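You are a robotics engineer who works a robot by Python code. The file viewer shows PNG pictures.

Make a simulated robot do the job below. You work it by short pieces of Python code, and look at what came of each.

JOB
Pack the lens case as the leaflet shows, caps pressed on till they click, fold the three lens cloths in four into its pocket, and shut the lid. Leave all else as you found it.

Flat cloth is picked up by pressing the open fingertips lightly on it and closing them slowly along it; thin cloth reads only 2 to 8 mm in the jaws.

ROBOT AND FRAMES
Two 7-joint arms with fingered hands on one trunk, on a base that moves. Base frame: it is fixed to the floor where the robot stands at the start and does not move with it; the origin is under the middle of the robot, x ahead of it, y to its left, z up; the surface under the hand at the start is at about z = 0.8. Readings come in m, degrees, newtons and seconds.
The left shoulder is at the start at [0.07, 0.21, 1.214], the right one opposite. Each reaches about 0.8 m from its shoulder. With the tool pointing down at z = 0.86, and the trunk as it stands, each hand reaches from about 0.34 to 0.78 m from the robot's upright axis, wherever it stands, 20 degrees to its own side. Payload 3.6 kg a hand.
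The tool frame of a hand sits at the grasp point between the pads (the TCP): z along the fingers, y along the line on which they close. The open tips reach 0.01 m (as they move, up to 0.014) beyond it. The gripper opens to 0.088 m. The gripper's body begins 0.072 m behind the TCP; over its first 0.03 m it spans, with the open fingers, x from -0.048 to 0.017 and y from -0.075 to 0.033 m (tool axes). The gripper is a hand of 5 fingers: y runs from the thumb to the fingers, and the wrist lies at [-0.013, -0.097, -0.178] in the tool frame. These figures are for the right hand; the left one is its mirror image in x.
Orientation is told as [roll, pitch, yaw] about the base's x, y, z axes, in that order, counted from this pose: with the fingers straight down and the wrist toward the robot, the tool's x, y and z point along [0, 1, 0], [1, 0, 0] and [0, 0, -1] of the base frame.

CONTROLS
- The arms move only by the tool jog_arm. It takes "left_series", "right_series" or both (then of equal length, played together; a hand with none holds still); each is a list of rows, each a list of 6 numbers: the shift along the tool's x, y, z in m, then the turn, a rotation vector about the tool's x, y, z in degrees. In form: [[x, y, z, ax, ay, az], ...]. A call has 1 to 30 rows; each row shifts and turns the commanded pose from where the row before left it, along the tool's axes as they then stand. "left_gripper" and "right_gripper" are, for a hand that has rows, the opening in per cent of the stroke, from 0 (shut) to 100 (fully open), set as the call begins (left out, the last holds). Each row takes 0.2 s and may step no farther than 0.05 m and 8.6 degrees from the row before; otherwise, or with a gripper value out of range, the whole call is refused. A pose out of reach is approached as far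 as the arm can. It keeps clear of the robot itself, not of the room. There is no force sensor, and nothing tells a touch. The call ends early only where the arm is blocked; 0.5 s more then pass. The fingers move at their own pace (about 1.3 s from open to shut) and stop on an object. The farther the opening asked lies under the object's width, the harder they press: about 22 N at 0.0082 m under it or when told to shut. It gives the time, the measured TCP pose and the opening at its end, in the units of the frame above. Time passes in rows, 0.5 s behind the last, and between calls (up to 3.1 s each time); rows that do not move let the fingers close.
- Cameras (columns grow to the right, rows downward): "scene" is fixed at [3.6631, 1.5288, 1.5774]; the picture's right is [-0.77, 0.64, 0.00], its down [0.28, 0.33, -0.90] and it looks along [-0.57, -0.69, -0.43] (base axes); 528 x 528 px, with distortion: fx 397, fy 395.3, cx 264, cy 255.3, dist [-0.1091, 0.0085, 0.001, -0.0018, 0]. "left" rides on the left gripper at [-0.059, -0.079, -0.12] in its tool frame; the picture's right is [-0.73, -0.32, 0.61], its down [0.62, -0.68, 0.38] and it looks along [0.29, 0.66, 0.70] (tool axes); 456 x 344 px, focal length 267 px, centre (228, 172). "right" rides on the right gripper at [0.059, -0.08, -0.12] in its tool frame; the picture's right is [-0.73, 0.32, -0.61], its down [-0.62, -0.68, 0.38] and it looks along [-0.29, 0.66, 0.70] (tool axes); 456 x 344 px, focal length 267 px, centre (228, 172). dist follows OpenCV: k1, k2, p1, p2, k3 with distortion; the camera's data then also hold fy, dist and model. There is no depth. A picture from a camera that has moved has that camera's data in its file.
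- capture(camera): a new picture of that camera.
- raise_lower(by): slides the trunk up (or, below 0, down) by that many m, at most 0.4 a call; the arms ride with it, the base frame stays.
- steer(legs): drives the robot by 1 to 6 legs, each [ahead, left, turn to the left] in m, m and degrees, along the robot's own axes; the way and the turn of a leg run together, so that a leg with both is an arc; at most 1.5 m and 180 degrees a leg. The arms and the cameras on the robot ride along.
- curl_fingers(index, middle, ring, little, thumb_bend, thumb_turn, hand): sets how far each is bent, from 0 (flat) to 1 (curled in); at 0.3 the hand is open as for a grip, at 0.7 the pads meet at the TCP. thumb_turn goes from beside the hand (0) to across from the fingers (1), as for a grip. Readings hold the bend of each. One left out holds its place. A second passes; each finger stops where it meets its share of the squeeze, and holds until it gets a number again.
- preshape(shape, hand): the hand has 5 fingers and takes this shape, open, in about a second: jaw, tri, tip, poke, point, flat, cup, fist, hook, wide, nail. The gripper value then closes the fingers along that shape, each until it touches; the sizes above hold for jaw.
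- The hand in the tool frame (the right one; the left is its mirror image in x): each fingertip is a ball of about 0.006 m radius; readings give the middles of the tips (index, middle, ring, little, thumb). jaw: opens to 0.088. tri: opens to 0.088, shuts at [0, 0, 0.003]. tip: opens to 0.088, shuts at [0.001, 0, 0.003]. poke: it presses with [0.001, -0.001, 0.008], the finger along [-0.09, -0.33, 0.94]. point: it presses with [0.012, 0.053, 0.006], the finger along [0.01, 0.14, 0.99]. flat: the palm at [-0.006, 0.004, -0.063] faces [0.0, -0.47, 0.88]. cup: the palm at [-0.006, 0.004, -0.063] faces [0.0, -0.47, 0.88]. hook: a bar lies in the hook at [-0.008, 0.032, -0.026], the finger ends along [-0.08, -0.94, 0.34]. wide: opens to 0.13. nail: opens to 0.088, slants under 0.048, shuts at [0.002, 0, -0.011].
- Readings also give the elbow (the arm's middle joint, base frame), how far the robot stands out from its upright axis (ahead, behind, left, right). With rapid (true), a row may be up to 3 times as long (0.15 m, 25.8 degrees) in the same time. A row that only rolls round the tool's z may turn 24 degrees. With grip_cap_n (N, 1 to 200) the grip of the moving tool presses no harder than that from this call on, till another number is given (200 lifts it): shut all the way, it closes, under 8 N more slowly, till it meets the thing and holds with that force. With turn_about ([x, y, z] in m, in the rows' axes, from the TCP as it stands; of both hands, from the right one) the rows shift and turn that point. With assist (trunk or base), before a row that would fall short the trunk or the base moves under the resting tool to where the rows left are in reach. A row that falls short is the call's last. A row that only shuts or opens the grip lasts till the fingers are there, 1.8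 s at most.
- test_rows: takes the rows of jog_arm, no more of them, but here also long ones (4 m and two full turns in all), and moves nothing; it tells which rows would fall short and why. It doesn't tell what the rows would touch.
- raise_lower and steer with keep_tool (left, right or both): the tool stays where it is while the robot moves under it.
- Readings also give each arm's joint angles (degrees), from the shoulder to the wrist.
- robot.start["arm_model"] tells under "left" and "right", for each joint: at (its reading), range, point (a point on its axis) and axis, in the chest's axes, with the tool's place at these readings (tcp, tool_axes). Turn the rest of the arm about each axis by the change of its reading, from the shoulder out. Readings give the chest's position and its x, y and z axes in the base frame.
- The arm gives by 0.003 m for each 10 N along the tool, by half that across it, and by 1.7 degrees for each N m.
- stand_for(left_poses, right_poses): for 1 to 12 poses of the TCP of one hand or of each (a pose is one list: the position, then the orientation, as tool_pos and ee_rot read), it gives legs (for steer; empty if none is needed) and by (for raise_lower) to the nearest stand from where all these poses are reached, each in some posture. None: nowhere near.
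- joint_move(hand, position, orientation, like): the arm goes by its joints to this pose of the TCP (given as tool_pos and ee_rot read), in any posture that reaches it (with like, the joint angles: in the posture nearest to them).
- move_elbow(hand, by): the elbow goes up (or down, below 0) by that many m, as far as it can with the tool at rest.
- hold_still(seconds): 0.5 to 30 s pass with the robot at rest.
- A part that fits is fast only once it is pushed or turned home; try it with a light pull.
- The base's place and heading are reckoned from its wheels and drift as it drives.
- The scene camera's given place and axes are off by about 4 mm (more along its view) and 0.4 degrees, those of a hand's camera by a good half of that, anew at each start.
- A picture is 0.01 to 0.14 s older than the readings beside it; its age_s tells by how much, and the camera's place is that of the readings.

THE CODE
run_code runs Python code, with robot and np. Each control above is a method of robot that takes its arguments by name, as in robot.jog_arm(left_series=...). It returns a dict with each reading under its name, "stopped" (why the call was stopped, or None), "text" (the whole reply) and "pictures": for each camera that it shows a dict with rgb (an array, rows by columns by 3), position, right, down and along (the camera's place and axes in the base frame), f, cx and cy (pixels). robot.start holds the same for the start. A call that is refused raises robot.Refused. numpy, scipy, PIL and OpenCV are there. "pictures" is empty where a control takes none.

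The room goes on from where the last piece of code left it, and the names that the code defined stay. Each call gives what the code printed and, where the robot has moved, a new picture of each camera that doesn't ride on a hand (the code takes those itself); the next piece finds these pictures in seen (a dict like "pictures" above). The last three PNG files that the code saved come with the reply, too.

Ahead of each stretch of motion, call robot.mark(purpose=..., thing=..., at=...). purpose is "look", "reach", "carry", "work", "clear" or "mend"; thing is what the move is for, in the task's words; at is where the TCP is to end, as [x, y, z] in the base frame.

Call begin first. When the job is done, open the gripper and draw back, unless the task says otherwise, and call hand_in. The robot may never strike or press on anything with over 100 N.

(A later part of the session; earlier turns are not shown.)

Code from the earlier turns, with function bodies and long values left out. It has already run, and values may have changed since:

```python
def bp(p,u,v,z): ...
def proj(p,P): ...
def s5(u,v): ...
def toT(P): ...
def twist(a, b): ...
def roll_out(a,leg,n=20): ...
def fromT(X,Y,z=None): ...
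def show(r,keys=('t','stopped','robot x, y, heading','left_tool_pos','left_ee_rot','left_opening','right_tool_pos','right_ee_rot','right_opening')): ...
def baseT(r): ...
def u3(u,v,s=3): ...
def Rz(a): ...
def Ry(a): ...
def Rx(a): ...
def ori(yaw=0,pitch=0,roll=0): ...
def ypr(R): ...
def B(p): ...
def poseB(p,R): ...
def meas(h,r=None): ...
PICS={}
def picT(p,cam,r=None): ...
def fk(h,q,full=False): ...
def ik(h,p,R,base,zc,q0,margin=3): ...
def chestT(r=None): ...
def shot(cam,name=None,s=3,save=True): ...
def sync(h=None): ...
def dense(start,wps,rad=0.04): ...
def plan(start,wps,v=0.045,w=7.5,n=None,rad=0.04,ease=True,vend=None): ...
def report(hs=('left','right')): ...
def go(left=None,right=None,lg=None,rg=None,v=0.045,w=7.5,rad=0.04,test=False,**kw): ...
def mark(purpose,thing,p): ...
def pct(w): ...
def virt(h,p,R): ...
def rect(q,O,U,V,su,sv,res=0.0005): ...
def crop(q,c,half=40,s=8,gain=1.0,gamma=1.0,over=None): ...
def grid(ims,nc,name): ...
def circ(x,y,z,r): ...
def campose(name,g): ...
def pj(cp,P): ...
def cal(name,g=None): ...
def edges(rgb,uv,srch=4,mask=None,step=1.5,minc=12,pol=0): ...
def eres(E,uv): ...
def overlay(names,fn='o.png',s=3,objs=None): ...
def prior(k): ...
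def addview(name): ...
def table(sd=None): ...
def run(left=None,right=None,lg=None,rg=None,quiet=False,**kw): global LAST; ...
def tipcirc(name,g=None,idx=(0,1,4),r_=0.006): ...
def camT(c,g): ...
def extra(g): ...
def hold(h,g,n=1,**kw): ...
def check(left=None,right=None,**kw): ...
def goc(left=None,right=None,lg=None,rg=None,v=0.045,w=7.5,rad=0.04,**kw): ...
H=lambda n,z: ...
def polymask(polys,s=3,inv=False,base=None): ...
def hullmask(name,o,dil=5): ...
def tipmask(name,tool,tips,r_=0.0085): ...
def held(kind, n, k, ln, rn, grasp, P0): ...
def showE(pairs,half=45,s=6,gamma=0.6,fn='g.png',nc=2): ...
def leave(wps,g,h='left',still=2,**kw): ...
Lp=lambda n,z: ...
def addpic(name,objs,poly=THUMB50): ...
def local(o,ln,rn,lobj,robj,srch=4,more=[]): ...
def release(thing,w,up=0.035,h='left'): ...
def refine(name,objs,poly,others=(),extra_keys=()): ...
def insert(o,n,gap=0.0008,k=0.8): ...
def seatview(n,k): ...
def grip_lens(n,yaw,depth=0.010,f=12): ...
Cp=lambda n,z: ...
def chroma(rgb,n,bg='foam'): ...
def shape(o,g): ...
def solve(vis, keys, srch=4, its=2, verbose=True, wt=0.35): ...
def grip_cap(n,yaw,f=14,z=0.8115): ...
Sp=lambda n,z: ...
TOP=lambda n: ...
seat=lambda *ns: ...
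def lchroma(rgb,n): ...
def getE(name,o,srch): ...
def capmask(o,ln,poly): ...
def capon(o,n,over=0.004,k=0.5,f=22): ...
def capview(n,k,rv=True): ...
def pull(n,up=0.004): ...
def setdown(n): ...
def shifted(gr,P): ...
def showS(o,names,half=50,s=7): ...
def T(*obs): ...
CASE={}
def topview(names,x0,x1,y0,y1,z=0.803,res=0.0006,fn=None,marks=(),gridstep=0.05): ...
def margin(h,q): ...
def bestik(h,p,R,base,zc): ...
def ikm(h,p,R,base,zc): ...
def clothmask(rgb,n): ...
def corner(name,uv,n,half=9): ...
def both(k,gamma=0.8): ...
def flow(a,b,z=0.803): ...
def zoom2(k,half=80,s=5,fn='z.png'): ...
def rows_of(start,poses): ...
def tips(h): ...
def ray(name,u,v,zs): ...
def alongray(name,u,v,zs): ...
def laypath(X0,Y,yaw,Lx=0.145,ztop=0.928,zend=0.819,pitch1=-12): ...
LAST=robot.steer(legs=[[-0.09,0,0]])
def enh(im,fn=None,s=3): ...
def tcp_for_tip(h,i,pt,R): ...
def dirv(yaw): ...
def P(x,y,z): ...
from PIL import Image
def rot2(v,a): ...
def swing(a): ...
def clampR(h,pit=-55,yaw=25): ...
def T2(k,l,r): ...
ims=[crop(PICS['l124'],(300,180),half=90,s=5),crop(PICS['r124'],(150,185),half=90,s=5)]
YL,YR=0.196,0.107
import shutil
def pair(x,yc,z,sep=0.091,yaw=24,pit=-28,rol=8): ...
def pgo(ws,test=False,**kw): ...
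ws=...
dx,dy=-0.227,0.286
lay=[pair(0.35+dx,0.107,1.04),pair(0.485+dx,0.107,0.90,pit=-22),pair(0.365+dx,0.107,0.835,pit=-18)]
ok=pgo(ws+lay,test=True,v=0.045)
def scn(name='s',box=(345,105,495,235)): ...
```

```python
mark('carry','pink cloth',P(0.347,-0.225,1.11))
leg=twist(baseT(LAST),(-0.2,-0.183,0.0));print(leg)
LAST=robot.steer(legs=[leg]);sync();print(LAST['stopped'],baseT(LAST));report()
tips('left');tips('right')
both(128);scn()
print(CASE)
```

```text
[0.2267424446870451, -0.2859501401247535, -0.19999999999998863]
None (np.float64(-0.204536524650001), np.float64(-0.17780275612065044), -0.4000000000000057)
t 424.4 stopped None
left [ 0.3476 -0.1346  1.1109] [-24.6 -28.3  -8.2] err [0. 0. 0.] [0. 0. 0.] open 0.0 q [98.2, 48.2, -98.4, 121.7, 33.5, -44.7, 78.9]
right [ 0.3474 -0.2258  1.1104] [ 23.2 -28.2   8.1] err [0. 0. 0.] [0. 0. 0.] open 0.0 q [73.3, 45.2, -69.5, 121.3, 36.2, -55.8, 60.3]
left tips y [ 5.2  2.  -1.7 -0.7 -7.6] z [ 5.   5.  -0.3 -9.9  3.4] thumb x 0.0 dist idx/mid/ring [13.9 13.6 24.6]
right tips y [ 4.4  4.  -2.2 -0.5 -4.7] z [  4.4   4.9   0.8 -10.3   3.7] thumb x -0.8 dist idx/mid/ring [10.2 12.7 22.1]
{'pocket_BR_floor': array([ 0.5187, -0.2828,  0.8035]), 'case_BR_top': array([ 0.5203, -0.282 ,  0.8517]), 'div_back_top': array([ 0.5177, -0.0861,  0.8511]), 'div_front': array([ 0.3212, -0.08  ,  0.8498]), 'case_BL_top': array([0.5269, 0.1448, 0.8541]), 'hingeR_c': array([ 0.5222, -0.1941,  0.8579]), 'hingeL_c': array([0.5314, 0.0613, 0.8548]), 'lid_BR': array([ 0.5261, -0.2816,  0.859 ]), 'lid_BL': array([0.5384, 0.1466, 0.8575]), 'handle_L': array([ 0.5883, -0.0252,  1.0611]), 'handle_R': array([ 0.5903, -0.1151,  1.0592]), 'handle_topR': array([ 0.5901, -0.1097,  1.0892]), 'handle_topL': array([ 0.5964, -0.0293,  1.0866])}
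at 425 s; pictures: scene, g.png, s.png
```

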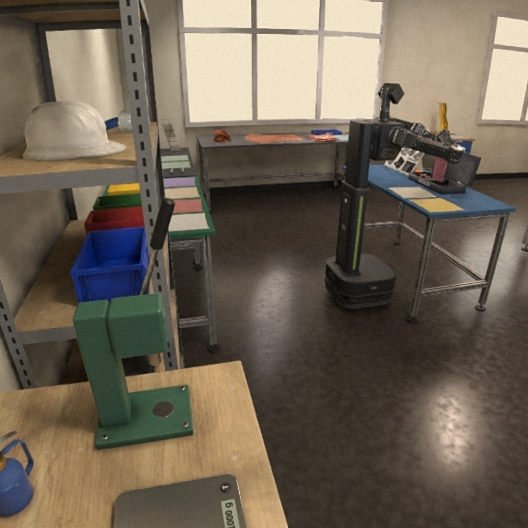

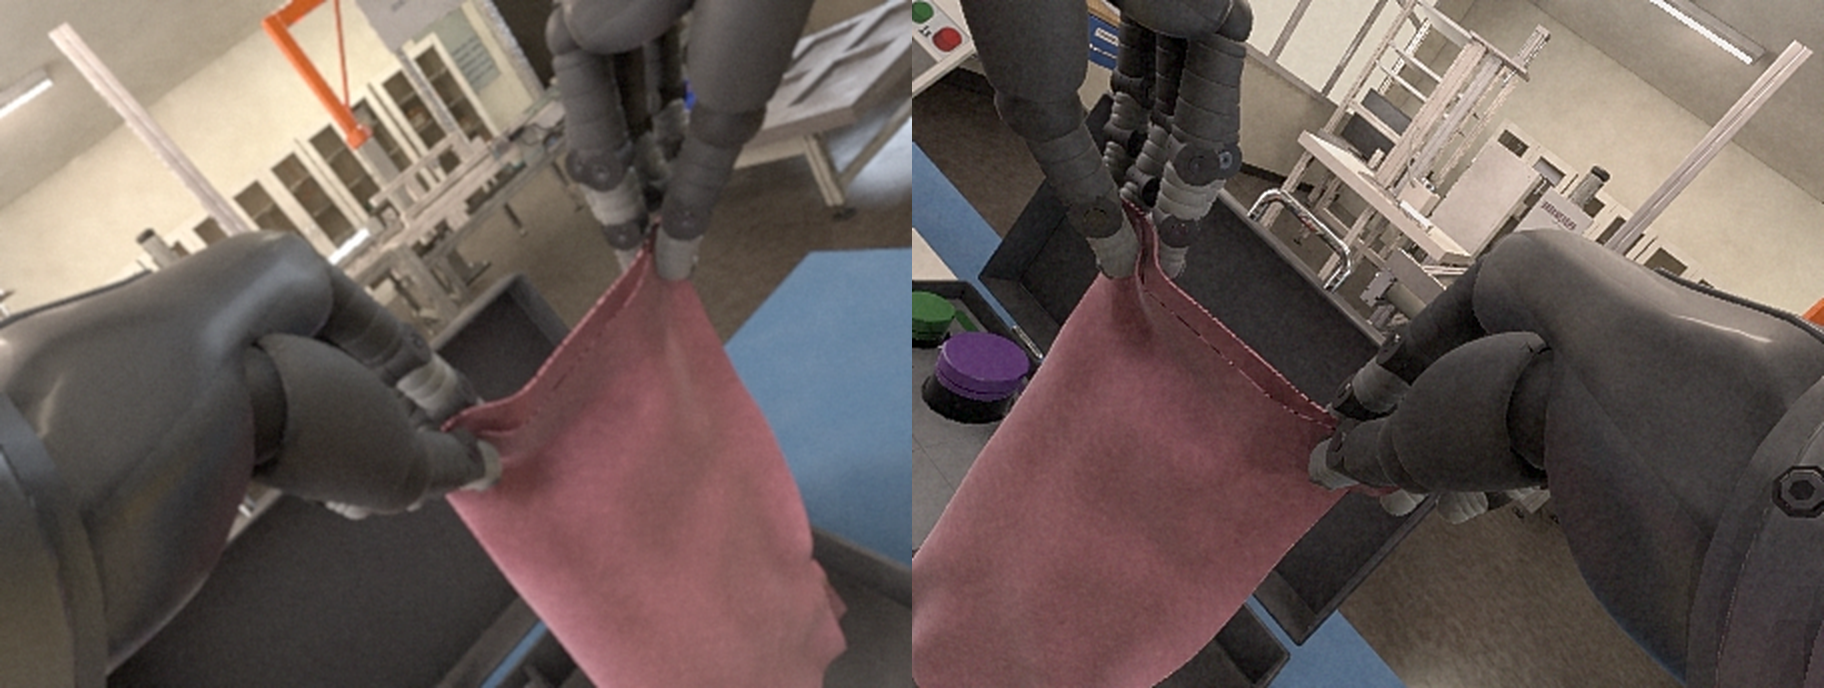

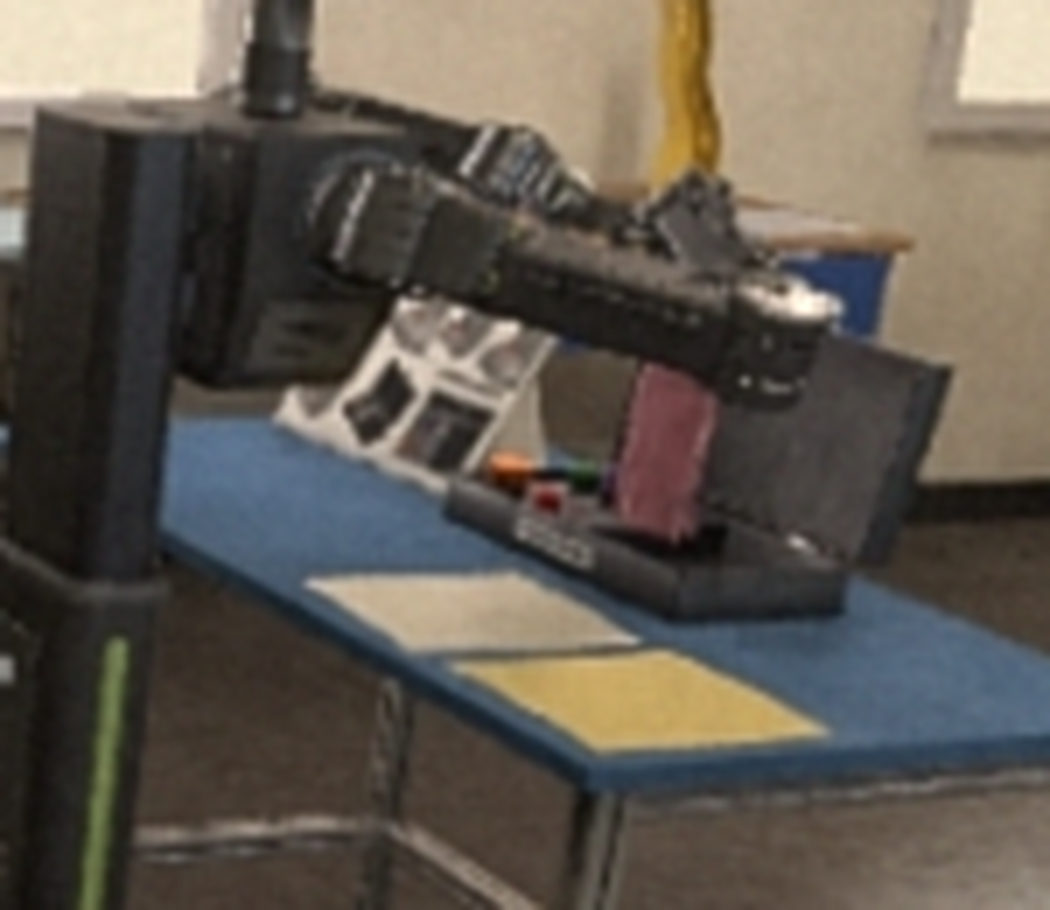

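```python
report()
for k in ('case_BR_top','lid_BR','handle_L','handle_R','hingeL_c','div_back_top'):
    print(k,'r',np.round(np.array(proj(PICS['r128'],CASE[k]))*2+[912,0]),'l',np.round(np.array(proj(PICS['l128'],CASE[k]))*2))
print(bp(PICS['r128'],(1289-912)/2,655/2,0.8517),bp(PICS['r128'],(1300-912)/2,642/2,0.859))
print(alongray('l128',846*1.5,645*1.5,[0.87,0.88,0.89]))
print(alongray('l128',847*1.5,612*1.5,[0.87,0.88,0.89]))
q=PICS['s']
for nm,pt in dict(a=(0.35,-0.24,0.877),b=(0.35,-0.12,0.877),c=(0.33,-0.24,0.877),d=(0.31,-0.285,0.852)).items():
    print(nm,(np.array(proj(q,np.array(pt)))-[345,105])*7)
```

```text
t 424.4 stopped None
left [ 0.3476 -0.1346  1.1109] [-24.6 -28.3  -8.2] err [0. 0. 0.] [0. 0. 0.] open 0.0 q [98.2, 48.2, -98.4, 121.7, 33.5, -44.7, 78.9]
right [ 0.3474 -0.2258  1.1104] [ 23.2 -28.2   8.1] err [0. 0. 0.] [0. 0. 0.] open 0.0 q [73.3, 45.2, -69.5, 121.3, 36.2, -55.8, 60.3]
case_BR_top r [[1294.  667.]] l [[703. 470.]]
lid_BR r [[1303.  656.]] l [[693. 462.]]
handle_L r [[1256.  221.]] l [[262. 506.]]
handle_R r [[1335.  295.]] l [[361. 416.]]
hingeL_c r [[1027.  346.]] l [[381. 822.]]
div_back_top r [[1120.  476.]] l [[540. 667.]]
[ 0.5238 -0.274   0.8517] [ 0.5324 -0.2739  0.859 ]
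[[0.149, -0.182, 0.87], [0.151, -0.18, 0.88], [0.152, -0.178, 0.89]]
[[0.148, -0.193, 0.87], [0.15, -0.19, 0.88], [0.152, -0.188, 0.89]]
a [[663.874  538.3699]]
b [[594.0878 507.9347]]
c [[647.0301 539.1694]]
d [[652.9693 576.6369]]
at 425 s; pictures: none, as the robot has not moved
```

```python
for z in (0.87,0.88,0.89): print(z,np.round(bp(PICS['l128'],423,322.5,z),3),np.round(bp(PICS['l128'],423.5,306,z),3),np.round(bp(PICS['s'],345+691/7,105+538/7,z),3),np.round(bp(PICS['s'],345+620/7,105+515/7,z),3))
print(np.round(bp(PICS['s'],345+680/7,105+568/7,0.852),3),np.round(bp(PICS['s'],345+845/7,105+565/7,0.852),3))
grid([crop(PICS['s'],(442,176),half=24,s=18,gamma=0.7),crop(PICS['r128'],(180,300),half=54,s=8,gamma=0.6)],2,'z.png')
```

```text
0.87 [ 0.368 -0.212  0.87 ] [ 0.376 -0.228  0.87 ] [ 0.398 -0.22   0.87 ] [ 0.379 -0.126  0.87 ]
0.88 [ 0.363 -0.209  0.88 ] [ 0.371 -0.225  0.88 ] [ 0.372 -0.253  0.88 ] [ 0.353 -0.161  0.88 ]
0.89 [ 0.358 -0.206  0.89 ] [ 0.365 -0.221  0.89 ] [ 0.346 -0.286  0.89 ] [ 0.327 -0.195  0.89 ]
[ 0.359 -0.261  0.852] [ 0.547 -0.279  0.852]
at 425 s; pictures: z.png
```

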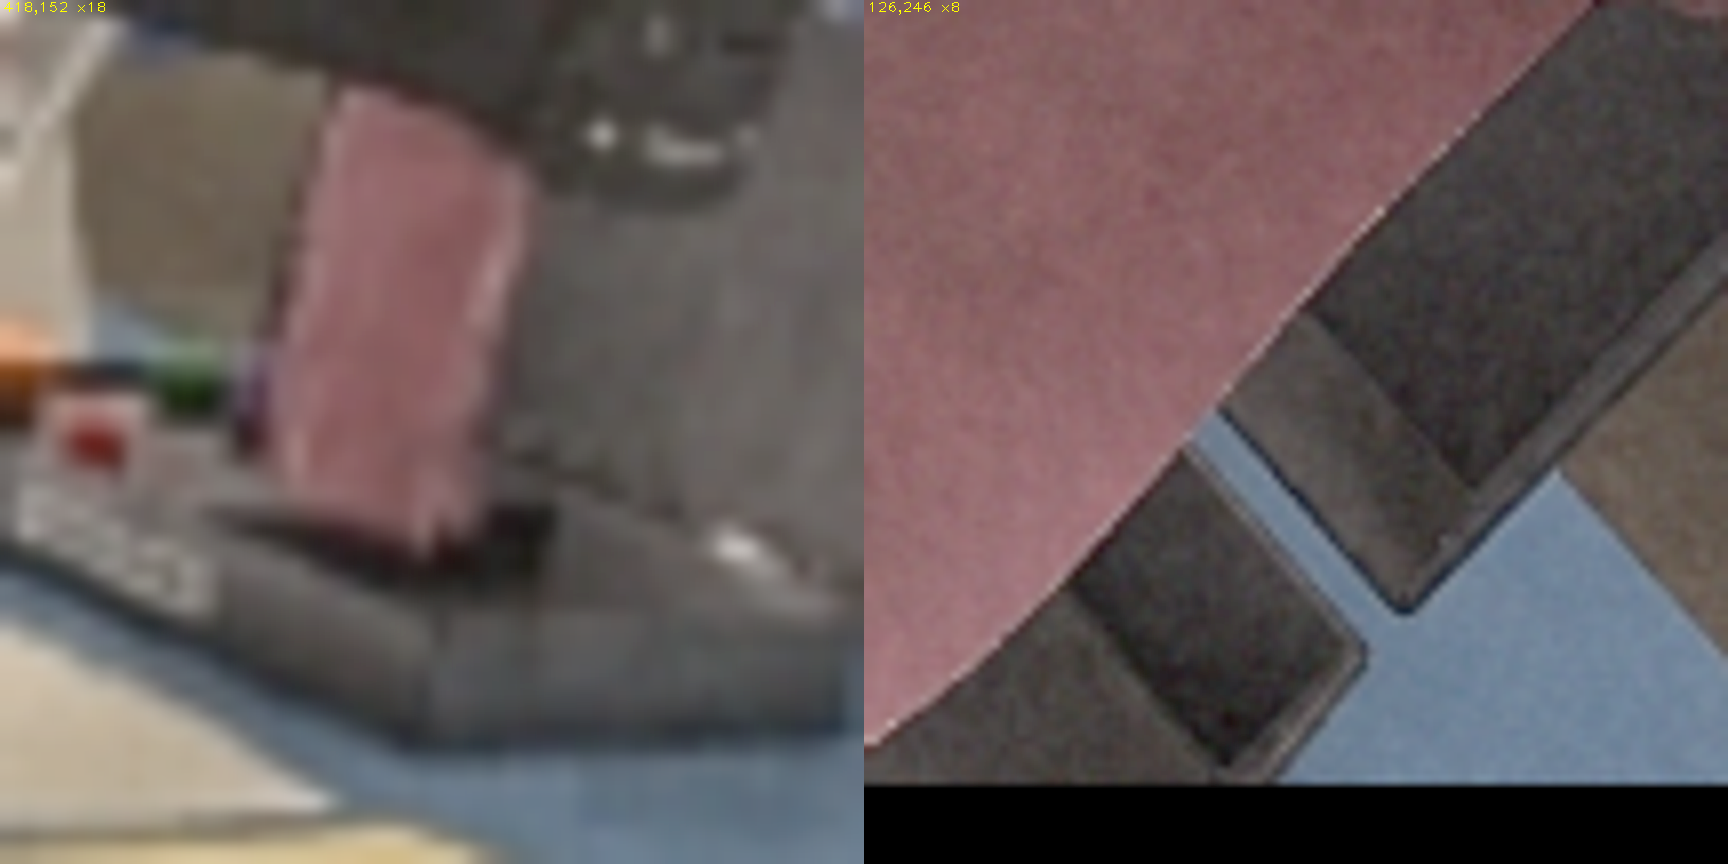

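```python
ws=[pair(0.338,-0.19,1.06),pair(0.352,-0.189,1.035),pair(0.48,-0.182,0.912,pit=-24)]
ws2=[pair(0.44,-0.178,0.892,pit=-22),pair(0.405,-0.174,0.865,pit=-20),pair(0.379,-0.172,0.836,pit=-18)]
ok=pgo(ws+ws2,test=True,v=0.03);print(ok)
if ok:
    mark('work','pink cloth',ws[-1][1][0])
    pgo(ws,v=0.016,rad=0.012)
    tips('left');tips('right')
    both(129,gamma=0.7);scn(box=(385,125,495,215))
```

```text
True
t 430.1 stopped None
left [ 0.4804 -0.1371  0.9113] [-24.3 -24.1  -7.9] err [ 0.4 -0.6 -0.7] [ 0.04 -0.13 -0.26] open 0.0 q [76.8, 27.7, -103.0, 73.7, 19.8, -17.5, 79.4]
right [ 0.4809 -0.2272  0.9118] [ 24.2 -24.2   7.9] err [ 0.9  0.3 -0.2] [-0.   -0.22  0.16] open 0.0 q [64.8, 27.5, -82.1, 72.4, 36.6, -21.7, 45.7]
left tips y [ 4.   2.  -1.7 -0.7 -7.6] z [ 3.9  5.  -0.3 -9.9  3.4] thumb x 0.0 dist idx/mid/ring [12.7 13.6 24.6]
right tips y [ 4.4  4.  -2.2 -0.5 -4.7] z [  4.4   4.9   0.8 -10.3   3.7] thumb x -0.8 dist idx/mid/ring [10.2 12.7 22.1]
at 430 s; pictures: scene, g.png, s.png
```

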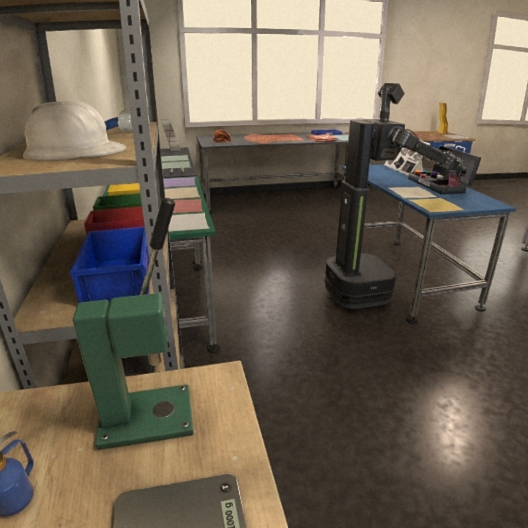

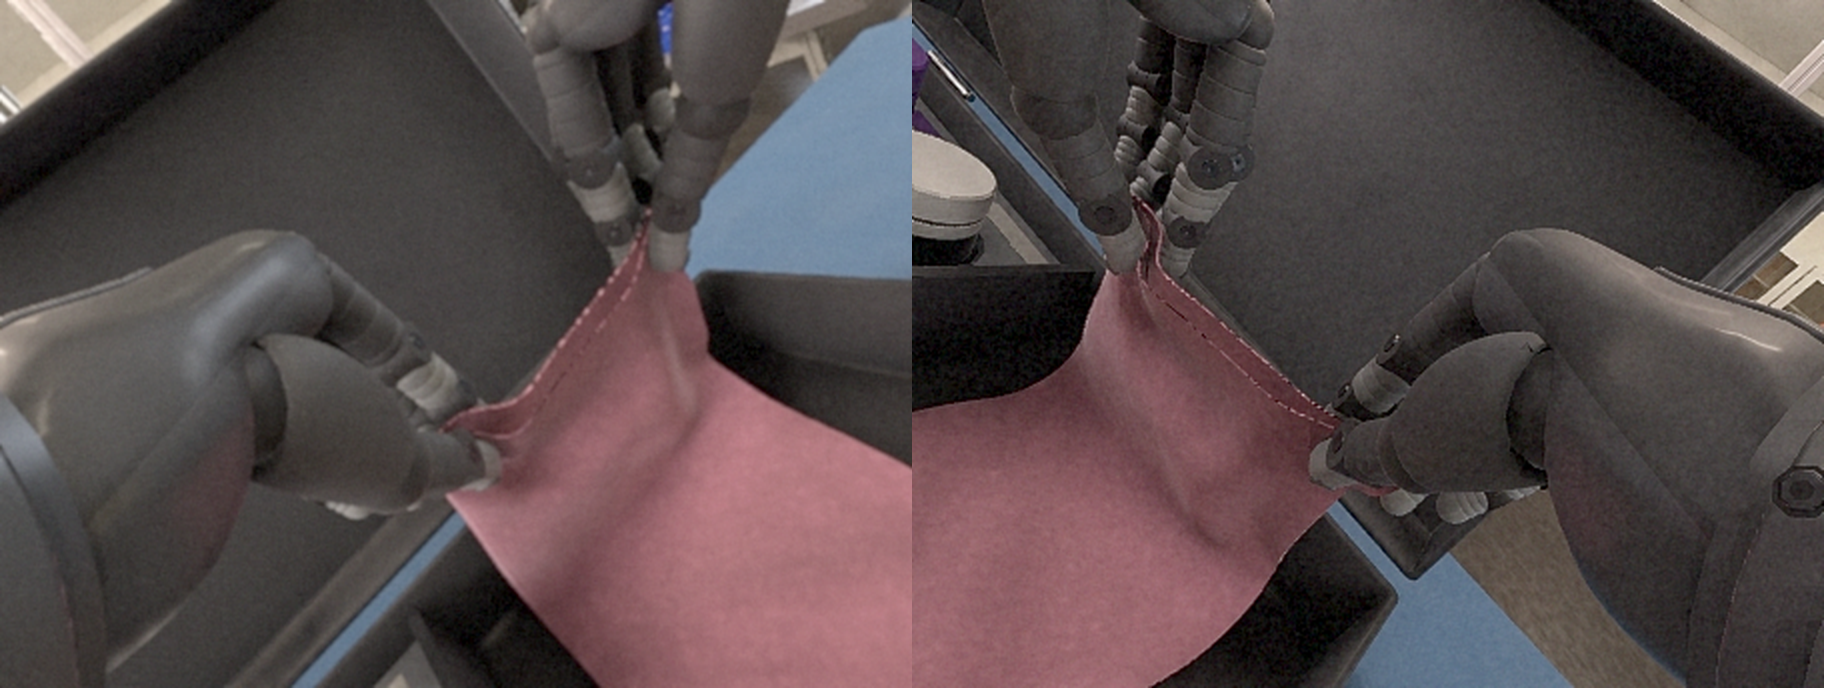

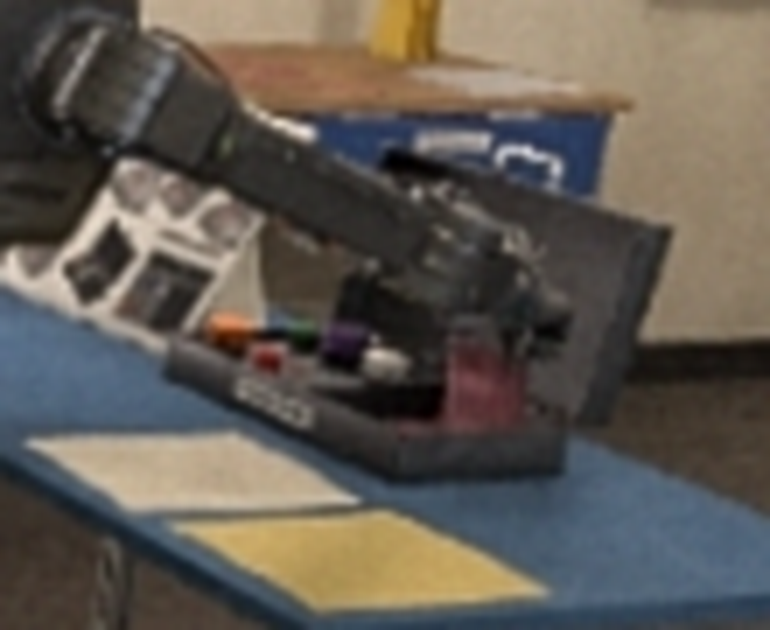

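```python
mark('work','pink cloth',ws2[-1][1][0])
pgo([pair(0.44,-0.178,0.892,pit=-22),pair(0.40,-0.174,0.862,pit=-20)],v=0.016,rad=0.02)
both(130,gamma=0.7)
topview(['l130'],0.28,0.56,-0.32,-0.04,z=0.808,res=0.0005,fn='t1.png')
topview(['r130'],0.28,0.56,-0.32,-0.04,z=0.808,res=0.0005,fn='t2.png')
```

```text
t 432.4 stopped None
left [ 0.4001 -0.1288  0.8613] [-23.7 -20.   -8.1] err [ 0.1 -0.3 -0.7] [-0.09  0.04  0.27] open 0.0 q [68.6, 35.4, -100.4, 89.9, 9.4, -27.7, 84.5]
right [ 0.4003 -0.2194  0.8618] [ 23.9 -20.1   8.1] err [ 0.3  0.1 -0.2] [ 0.13 -0.05 -0.07] open 0.0 q [52.8, 32.5, -77.1, 88.4, 20.6, -31.4, 55.7]
at 432 s; pictures: scene, g.png, t1.png, t2.png
```

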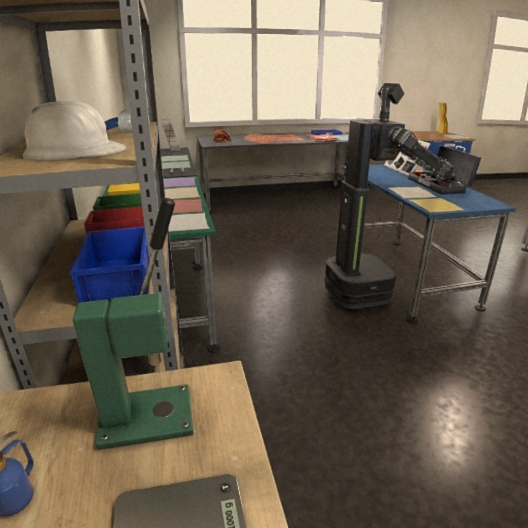

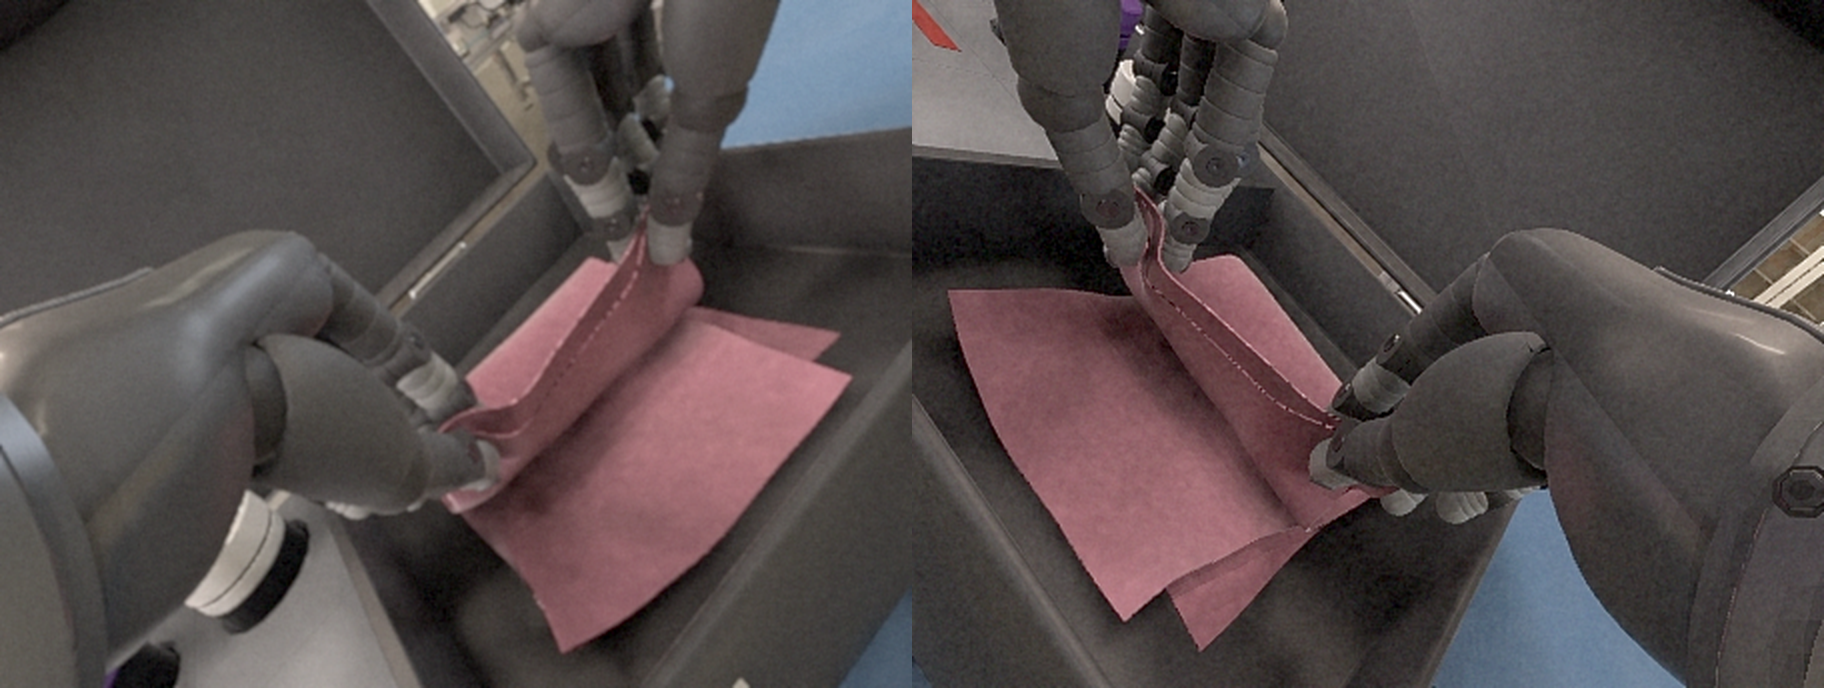

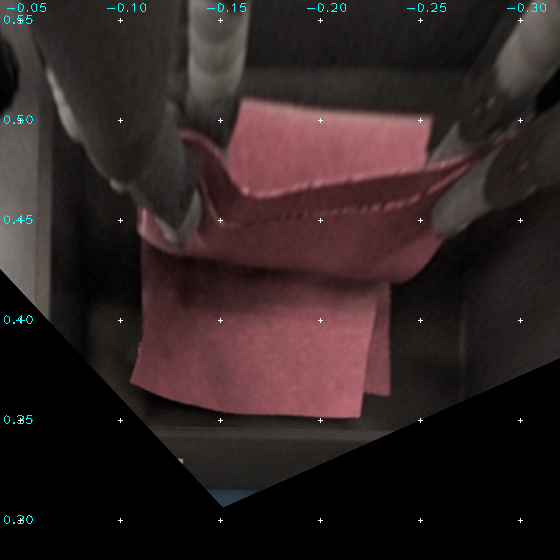

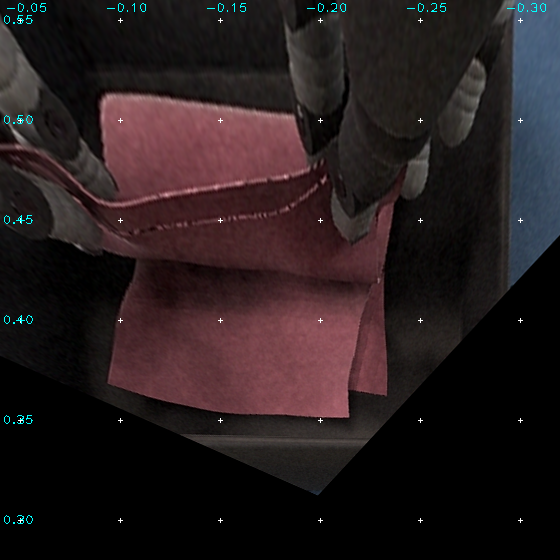

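```python
pgo([pair(0.374,-0.168,0.836,pit=-20)],v=0.010)
both(131,gamma=0.7); shutil.copy('g.png','g0.png')
mark('clear','pink cloth',P(0.36,-0.235,0.92))
pgo([pair(0.369,-0.168,0.837,pit=-20)],v=0.002,lg=pct(0.02),rg=pct(0.02))
pgo([pair(0.365,-0.168,0.87,pit=-18),pair(0.36,-0.168,0.92,sep=0.13,pit=-10)],v=0.02)
both(132,gamma=0.7)
topview(['l132','r132'],0.28,0.56,-0.32,-0.04,z=0.812,res=0.0005,fn='t1.png')
```

```text
t 434.0 stopped None
left [ 0.3747 -0.1225  0.8357] [-23.8 -19.9  -8.1] err [ 0.7  0.  -0.3] [-0.05  0.13  0.17] open 0.0 q [62.3, 37.5, -97.4, 92.6, 2.6, -29.0, 86.1]
right [ 0.3743 -0.2128  0.8357] [ 23.9 -20.1   8. ] err [ 0.3  0.7 -0.3] [ 0.04 -0.09 -0.1 ] open 0.0 q [46.4, 32.3, -74.7, 90.6, 13.2, -32.3, 58.2]
t 435.8 stopped None
left [ 0.3692 -0.1221  0.8367] [-23.8 -19.9  -8.1] err [ 0.2  0.4 -0.3] [-0.05  0.13  0.17] open 0.0221 q [61.9, 38.2, -97.2, 94.1, 2.2, -29.9, 86.1]
right [ 0.3697 -0.2137  0.8367] [ 23.9 -20.1   8. ] err [ 0.7 -0.2 -0.3] [ 0.04 -0.09 -0.1 ] open 0.0205 q [45.9, 32.9, -74.4, 92.0, 12.7, -32.9, 58.4]
t 437.5 stopped None
left [ 0.3602 -0.103   0.9203] [-23.7 -10.   -8. ] err [0.2 0.  0.3] [ 0.  -0.   0.3] open 0.022 q [85.5, 42.0, -109.6, 104.3, 35.9, -34.8, 73.2]
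right [ 0.36   -0.2331  0.9198] [ 23.9 -10.    7.9] err [-0.  -0.1 -0.2] [-0.09 -0.04 -0.12] open 0.0205 q [61.7, 38.7, -78.5, 102.4, 38.5, -48.0, 51.0]
at 438 s; pictures: scene, g0.png, g.png, t1.png
```

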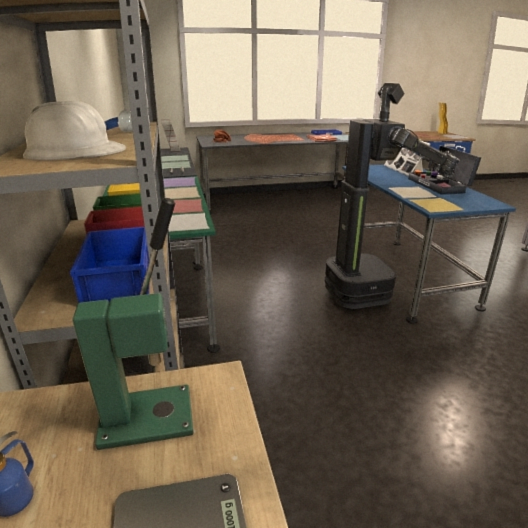

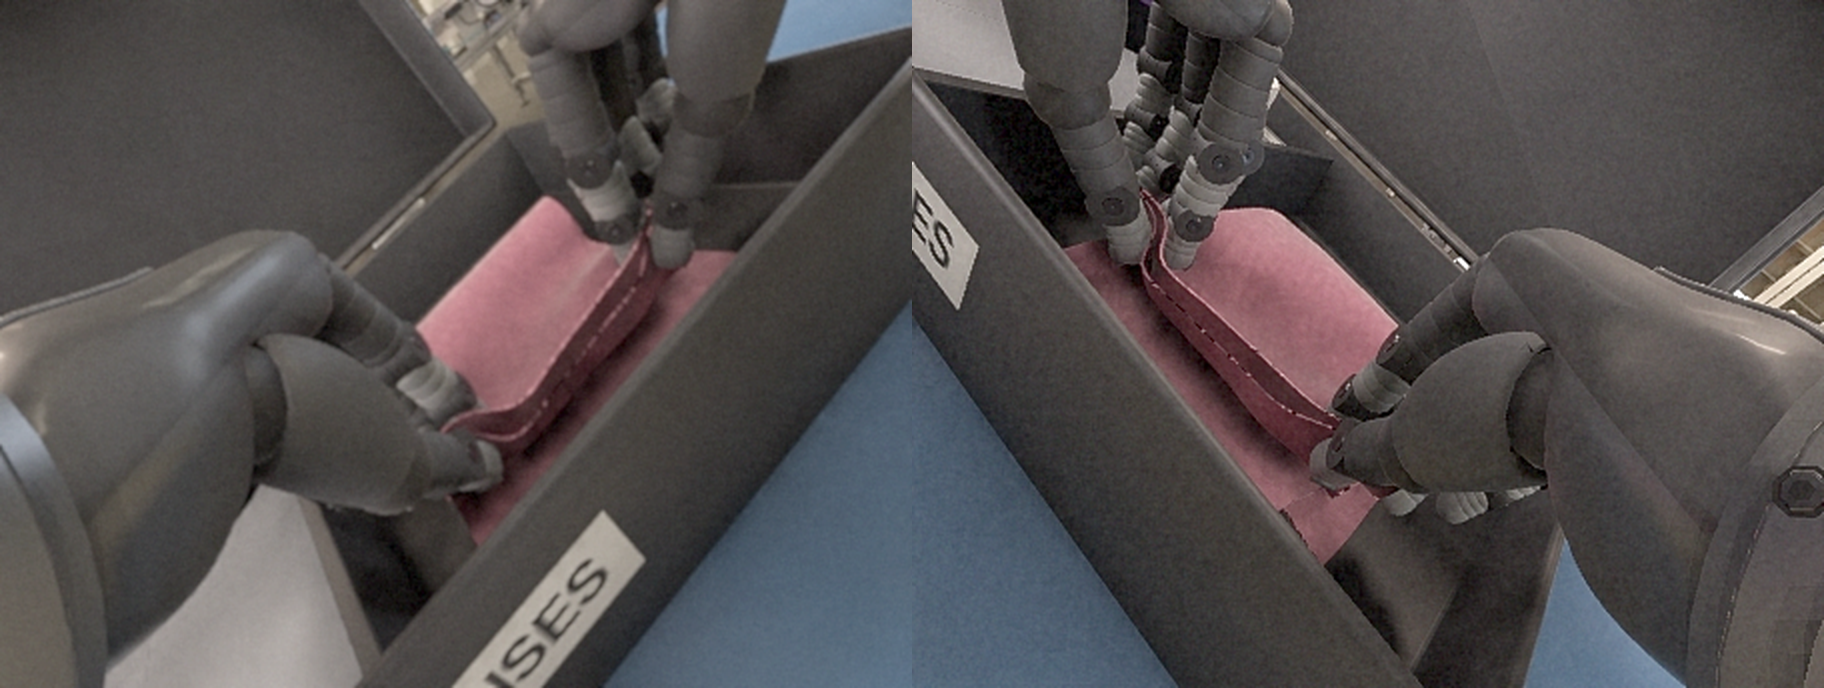

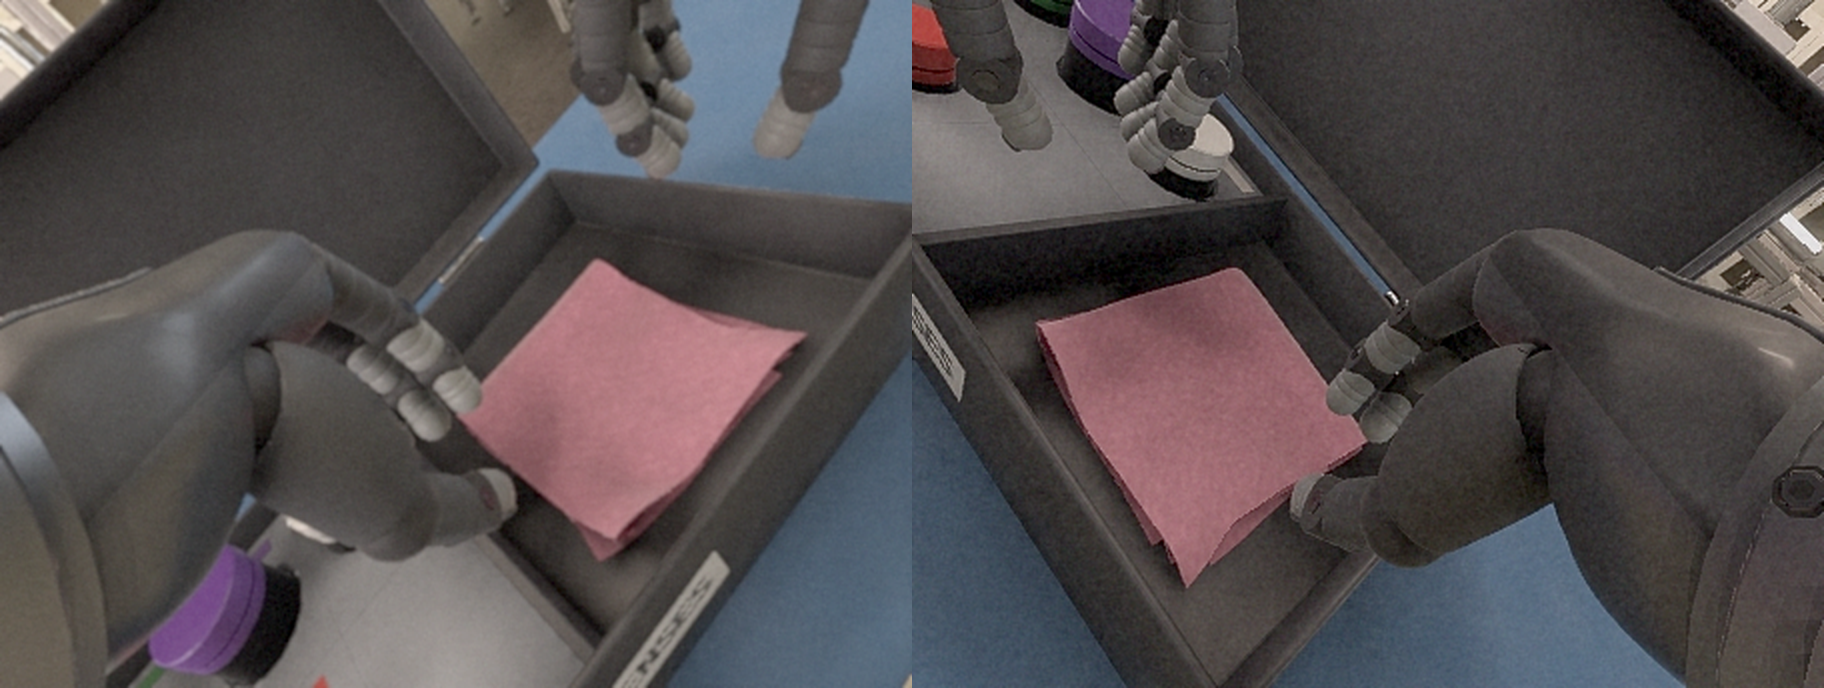

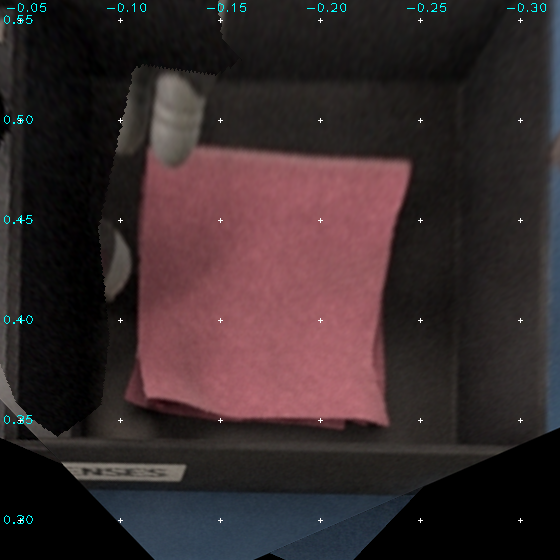

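```python
mark('reach','cream cloth',P(0.05,-0.27,0.86))
leg=twist(baseT(LAST),(-0.45,-0.175,0.0))
LAST=robot.steer(legs=[leg]);sync();print(LAST['stopped'],baseT(LAST))
both(133)
go(left=[(P(0.045,-0.07,0.875),ori(-12))],right=[(P(0.045,-0.27,0.875),ori(12))],lg=0,rg=0,v=0.03)
both(134)
topview(['l134','r134','l133','r133'],-0.08,0.32,-0.42,0.04,z=0.802,res=0.0005,fn='t1.png')
print([l for l in LAST['text'].split('\n') if 'stand' in l or 'ahead' in l])
```

```text
None (np.float64(-0.4574846335829292), np.float64(-0.17115939949501113), -0.4000000000000057)
t 441.6 stopped None
left [ 0.0447 -0.0701  0.8748] [-12.1  -0.2  -0. ] err [-0.3 -0.1 -0.2] [-0.04 -0.2  -0.1 ] open 0.0 q [82.2, 41.1, -111.6, 113.8, 32.3, -58.1, 84.2]
right [ 0.0441 -0.2699  0.8755] [12.  -0.2  0.1] err [-0.9  0.1  0.5] [ 0.14 -0.17  0.  ] open 0.0 q [56.3, 41.7, -80.2, 113.3, 28.7, -69.1, 64.7]
['stands out: [0.54, 0.27, 0.46, 0.46]']
at 442 s; pictures: scene, g.png, t1.png
```

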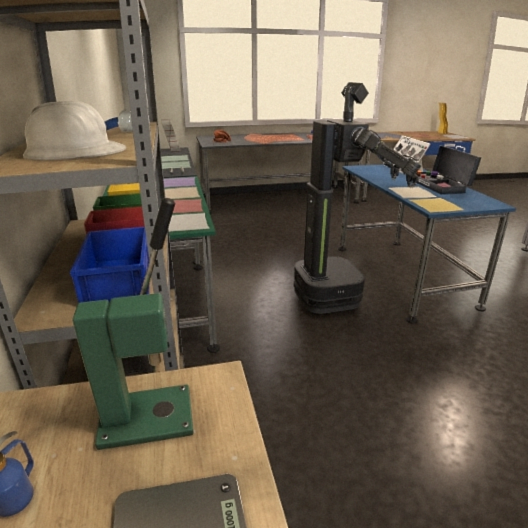

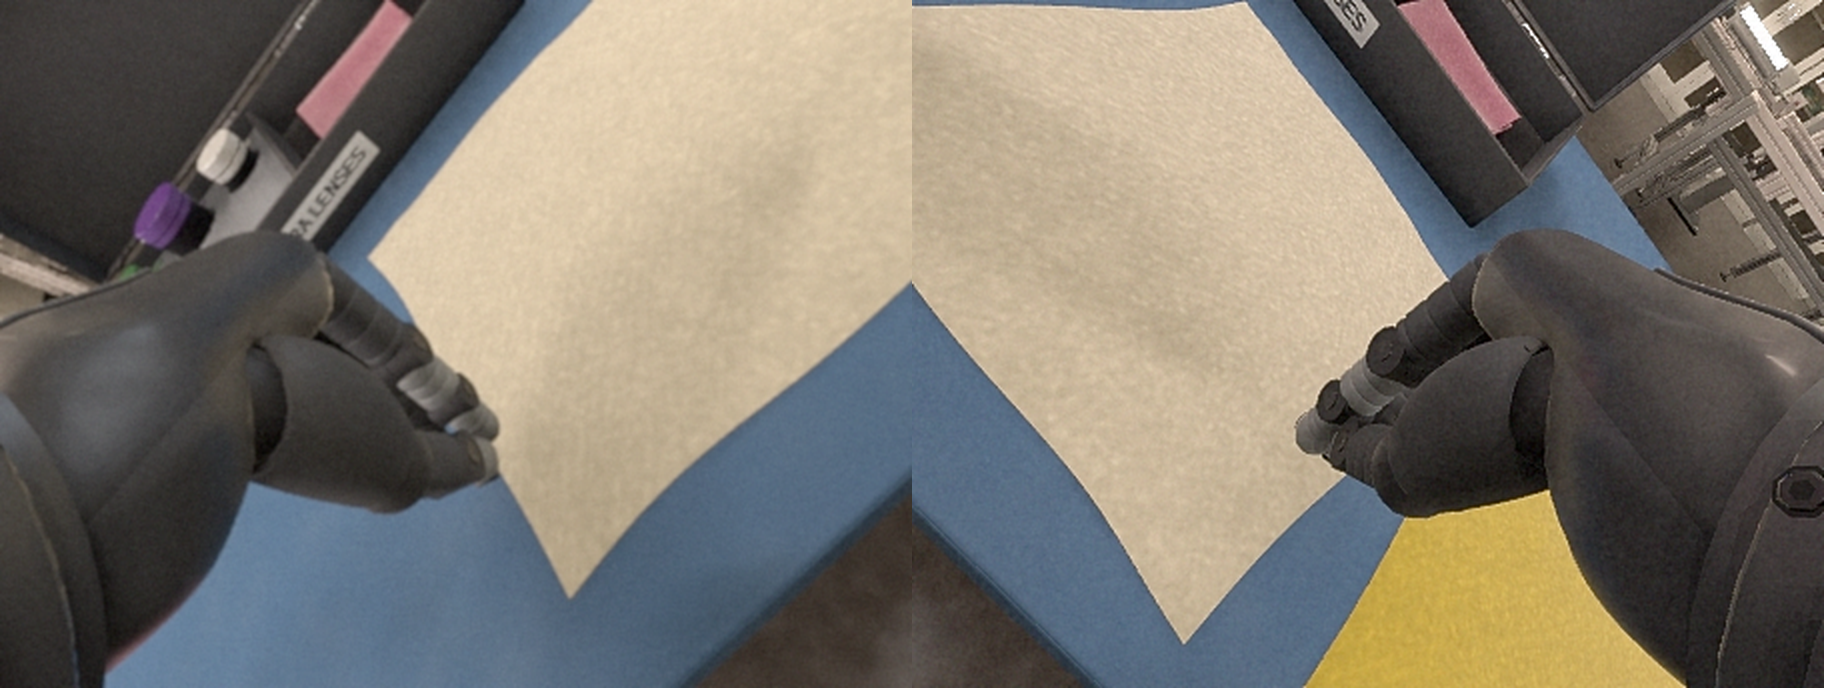

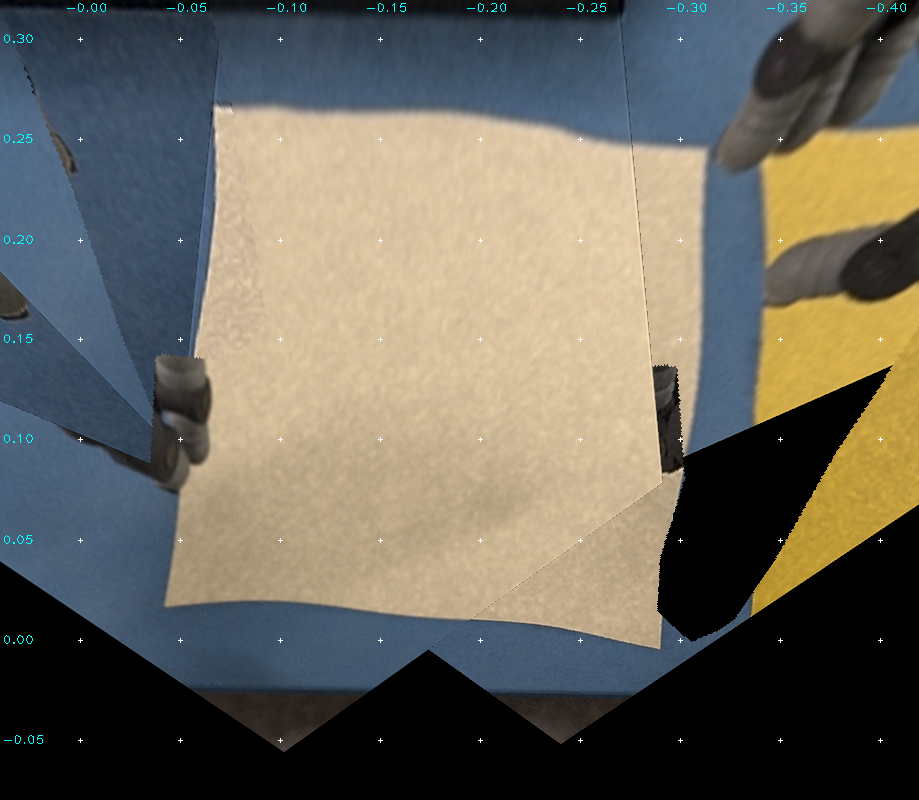

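```python
mark('reach','cream cloth',P(0.035,-0.266,0.8092))
go(left=[(P(0.056,-0.072,0.83),ori(-14)),(P(0.056,-0.072,0.8092),ori(-14))],right=[(P(0.035,-0.266,0.83),ori(10)),(P(0.035,-0.266,0.8092),ori(10))],v=0.018,rad=0.01)
mark('work','cream cloth',P(-0.011,-0.265,0.8092))
go(left=[(P(-0.009,-0.070,0.8092),ori(-10))],right=[(P(-0.011,-0.265,0.8092),ori(14))],v=0.013)
both(135)
topview(['l135','r135'],-0.10,0.26,-0.38,0.02,z=0.801,res=0.0005,fn='t1.png')
```

```text
t 443.7 stopped None
left [ 0.0556 -0.0722  0.8101] [-13.7  -0.1  -0. ] err [-0.4 -0.2  0.9] [-0.02 -0.1   0.3 ] open 0.0 q [73.7, 37.2, -112.0, 103.0, 25.5, -51.1, 84.2]
right [ 0.0346 -0.2661  0.8105] [10.   0.   0.1] err [-0.4 -0.1  1.3] [0.1  0.02 0.  ] open 0.0 q [49.8, 38.7, -83.3, 106.8, 19.7, -64.4, 69.5]
t 445.6 stopped None
left [-0.0087 -0.0699  0.8101] [-10.   -0.3   0.2] err [0.3 0.1 0.9] [ 0.14 -0.33  0.  ] open 0.0 q [69.8, 41.0, -112.4, 116.2, 16.9, -63.1, 93.3]
right [-0.0103 -0.2654  0.8106] [13.9 -0.2 -0.1] err [ 0.7 -0.4  1.4] [-0.05 -0.22 -0.1 ] open 0.0 q [47.7, 42.6, -85.9, 115.5, 15.6, -65.7, 70.9]
at 446 s; pictures: scene, g.png, t1.png
```

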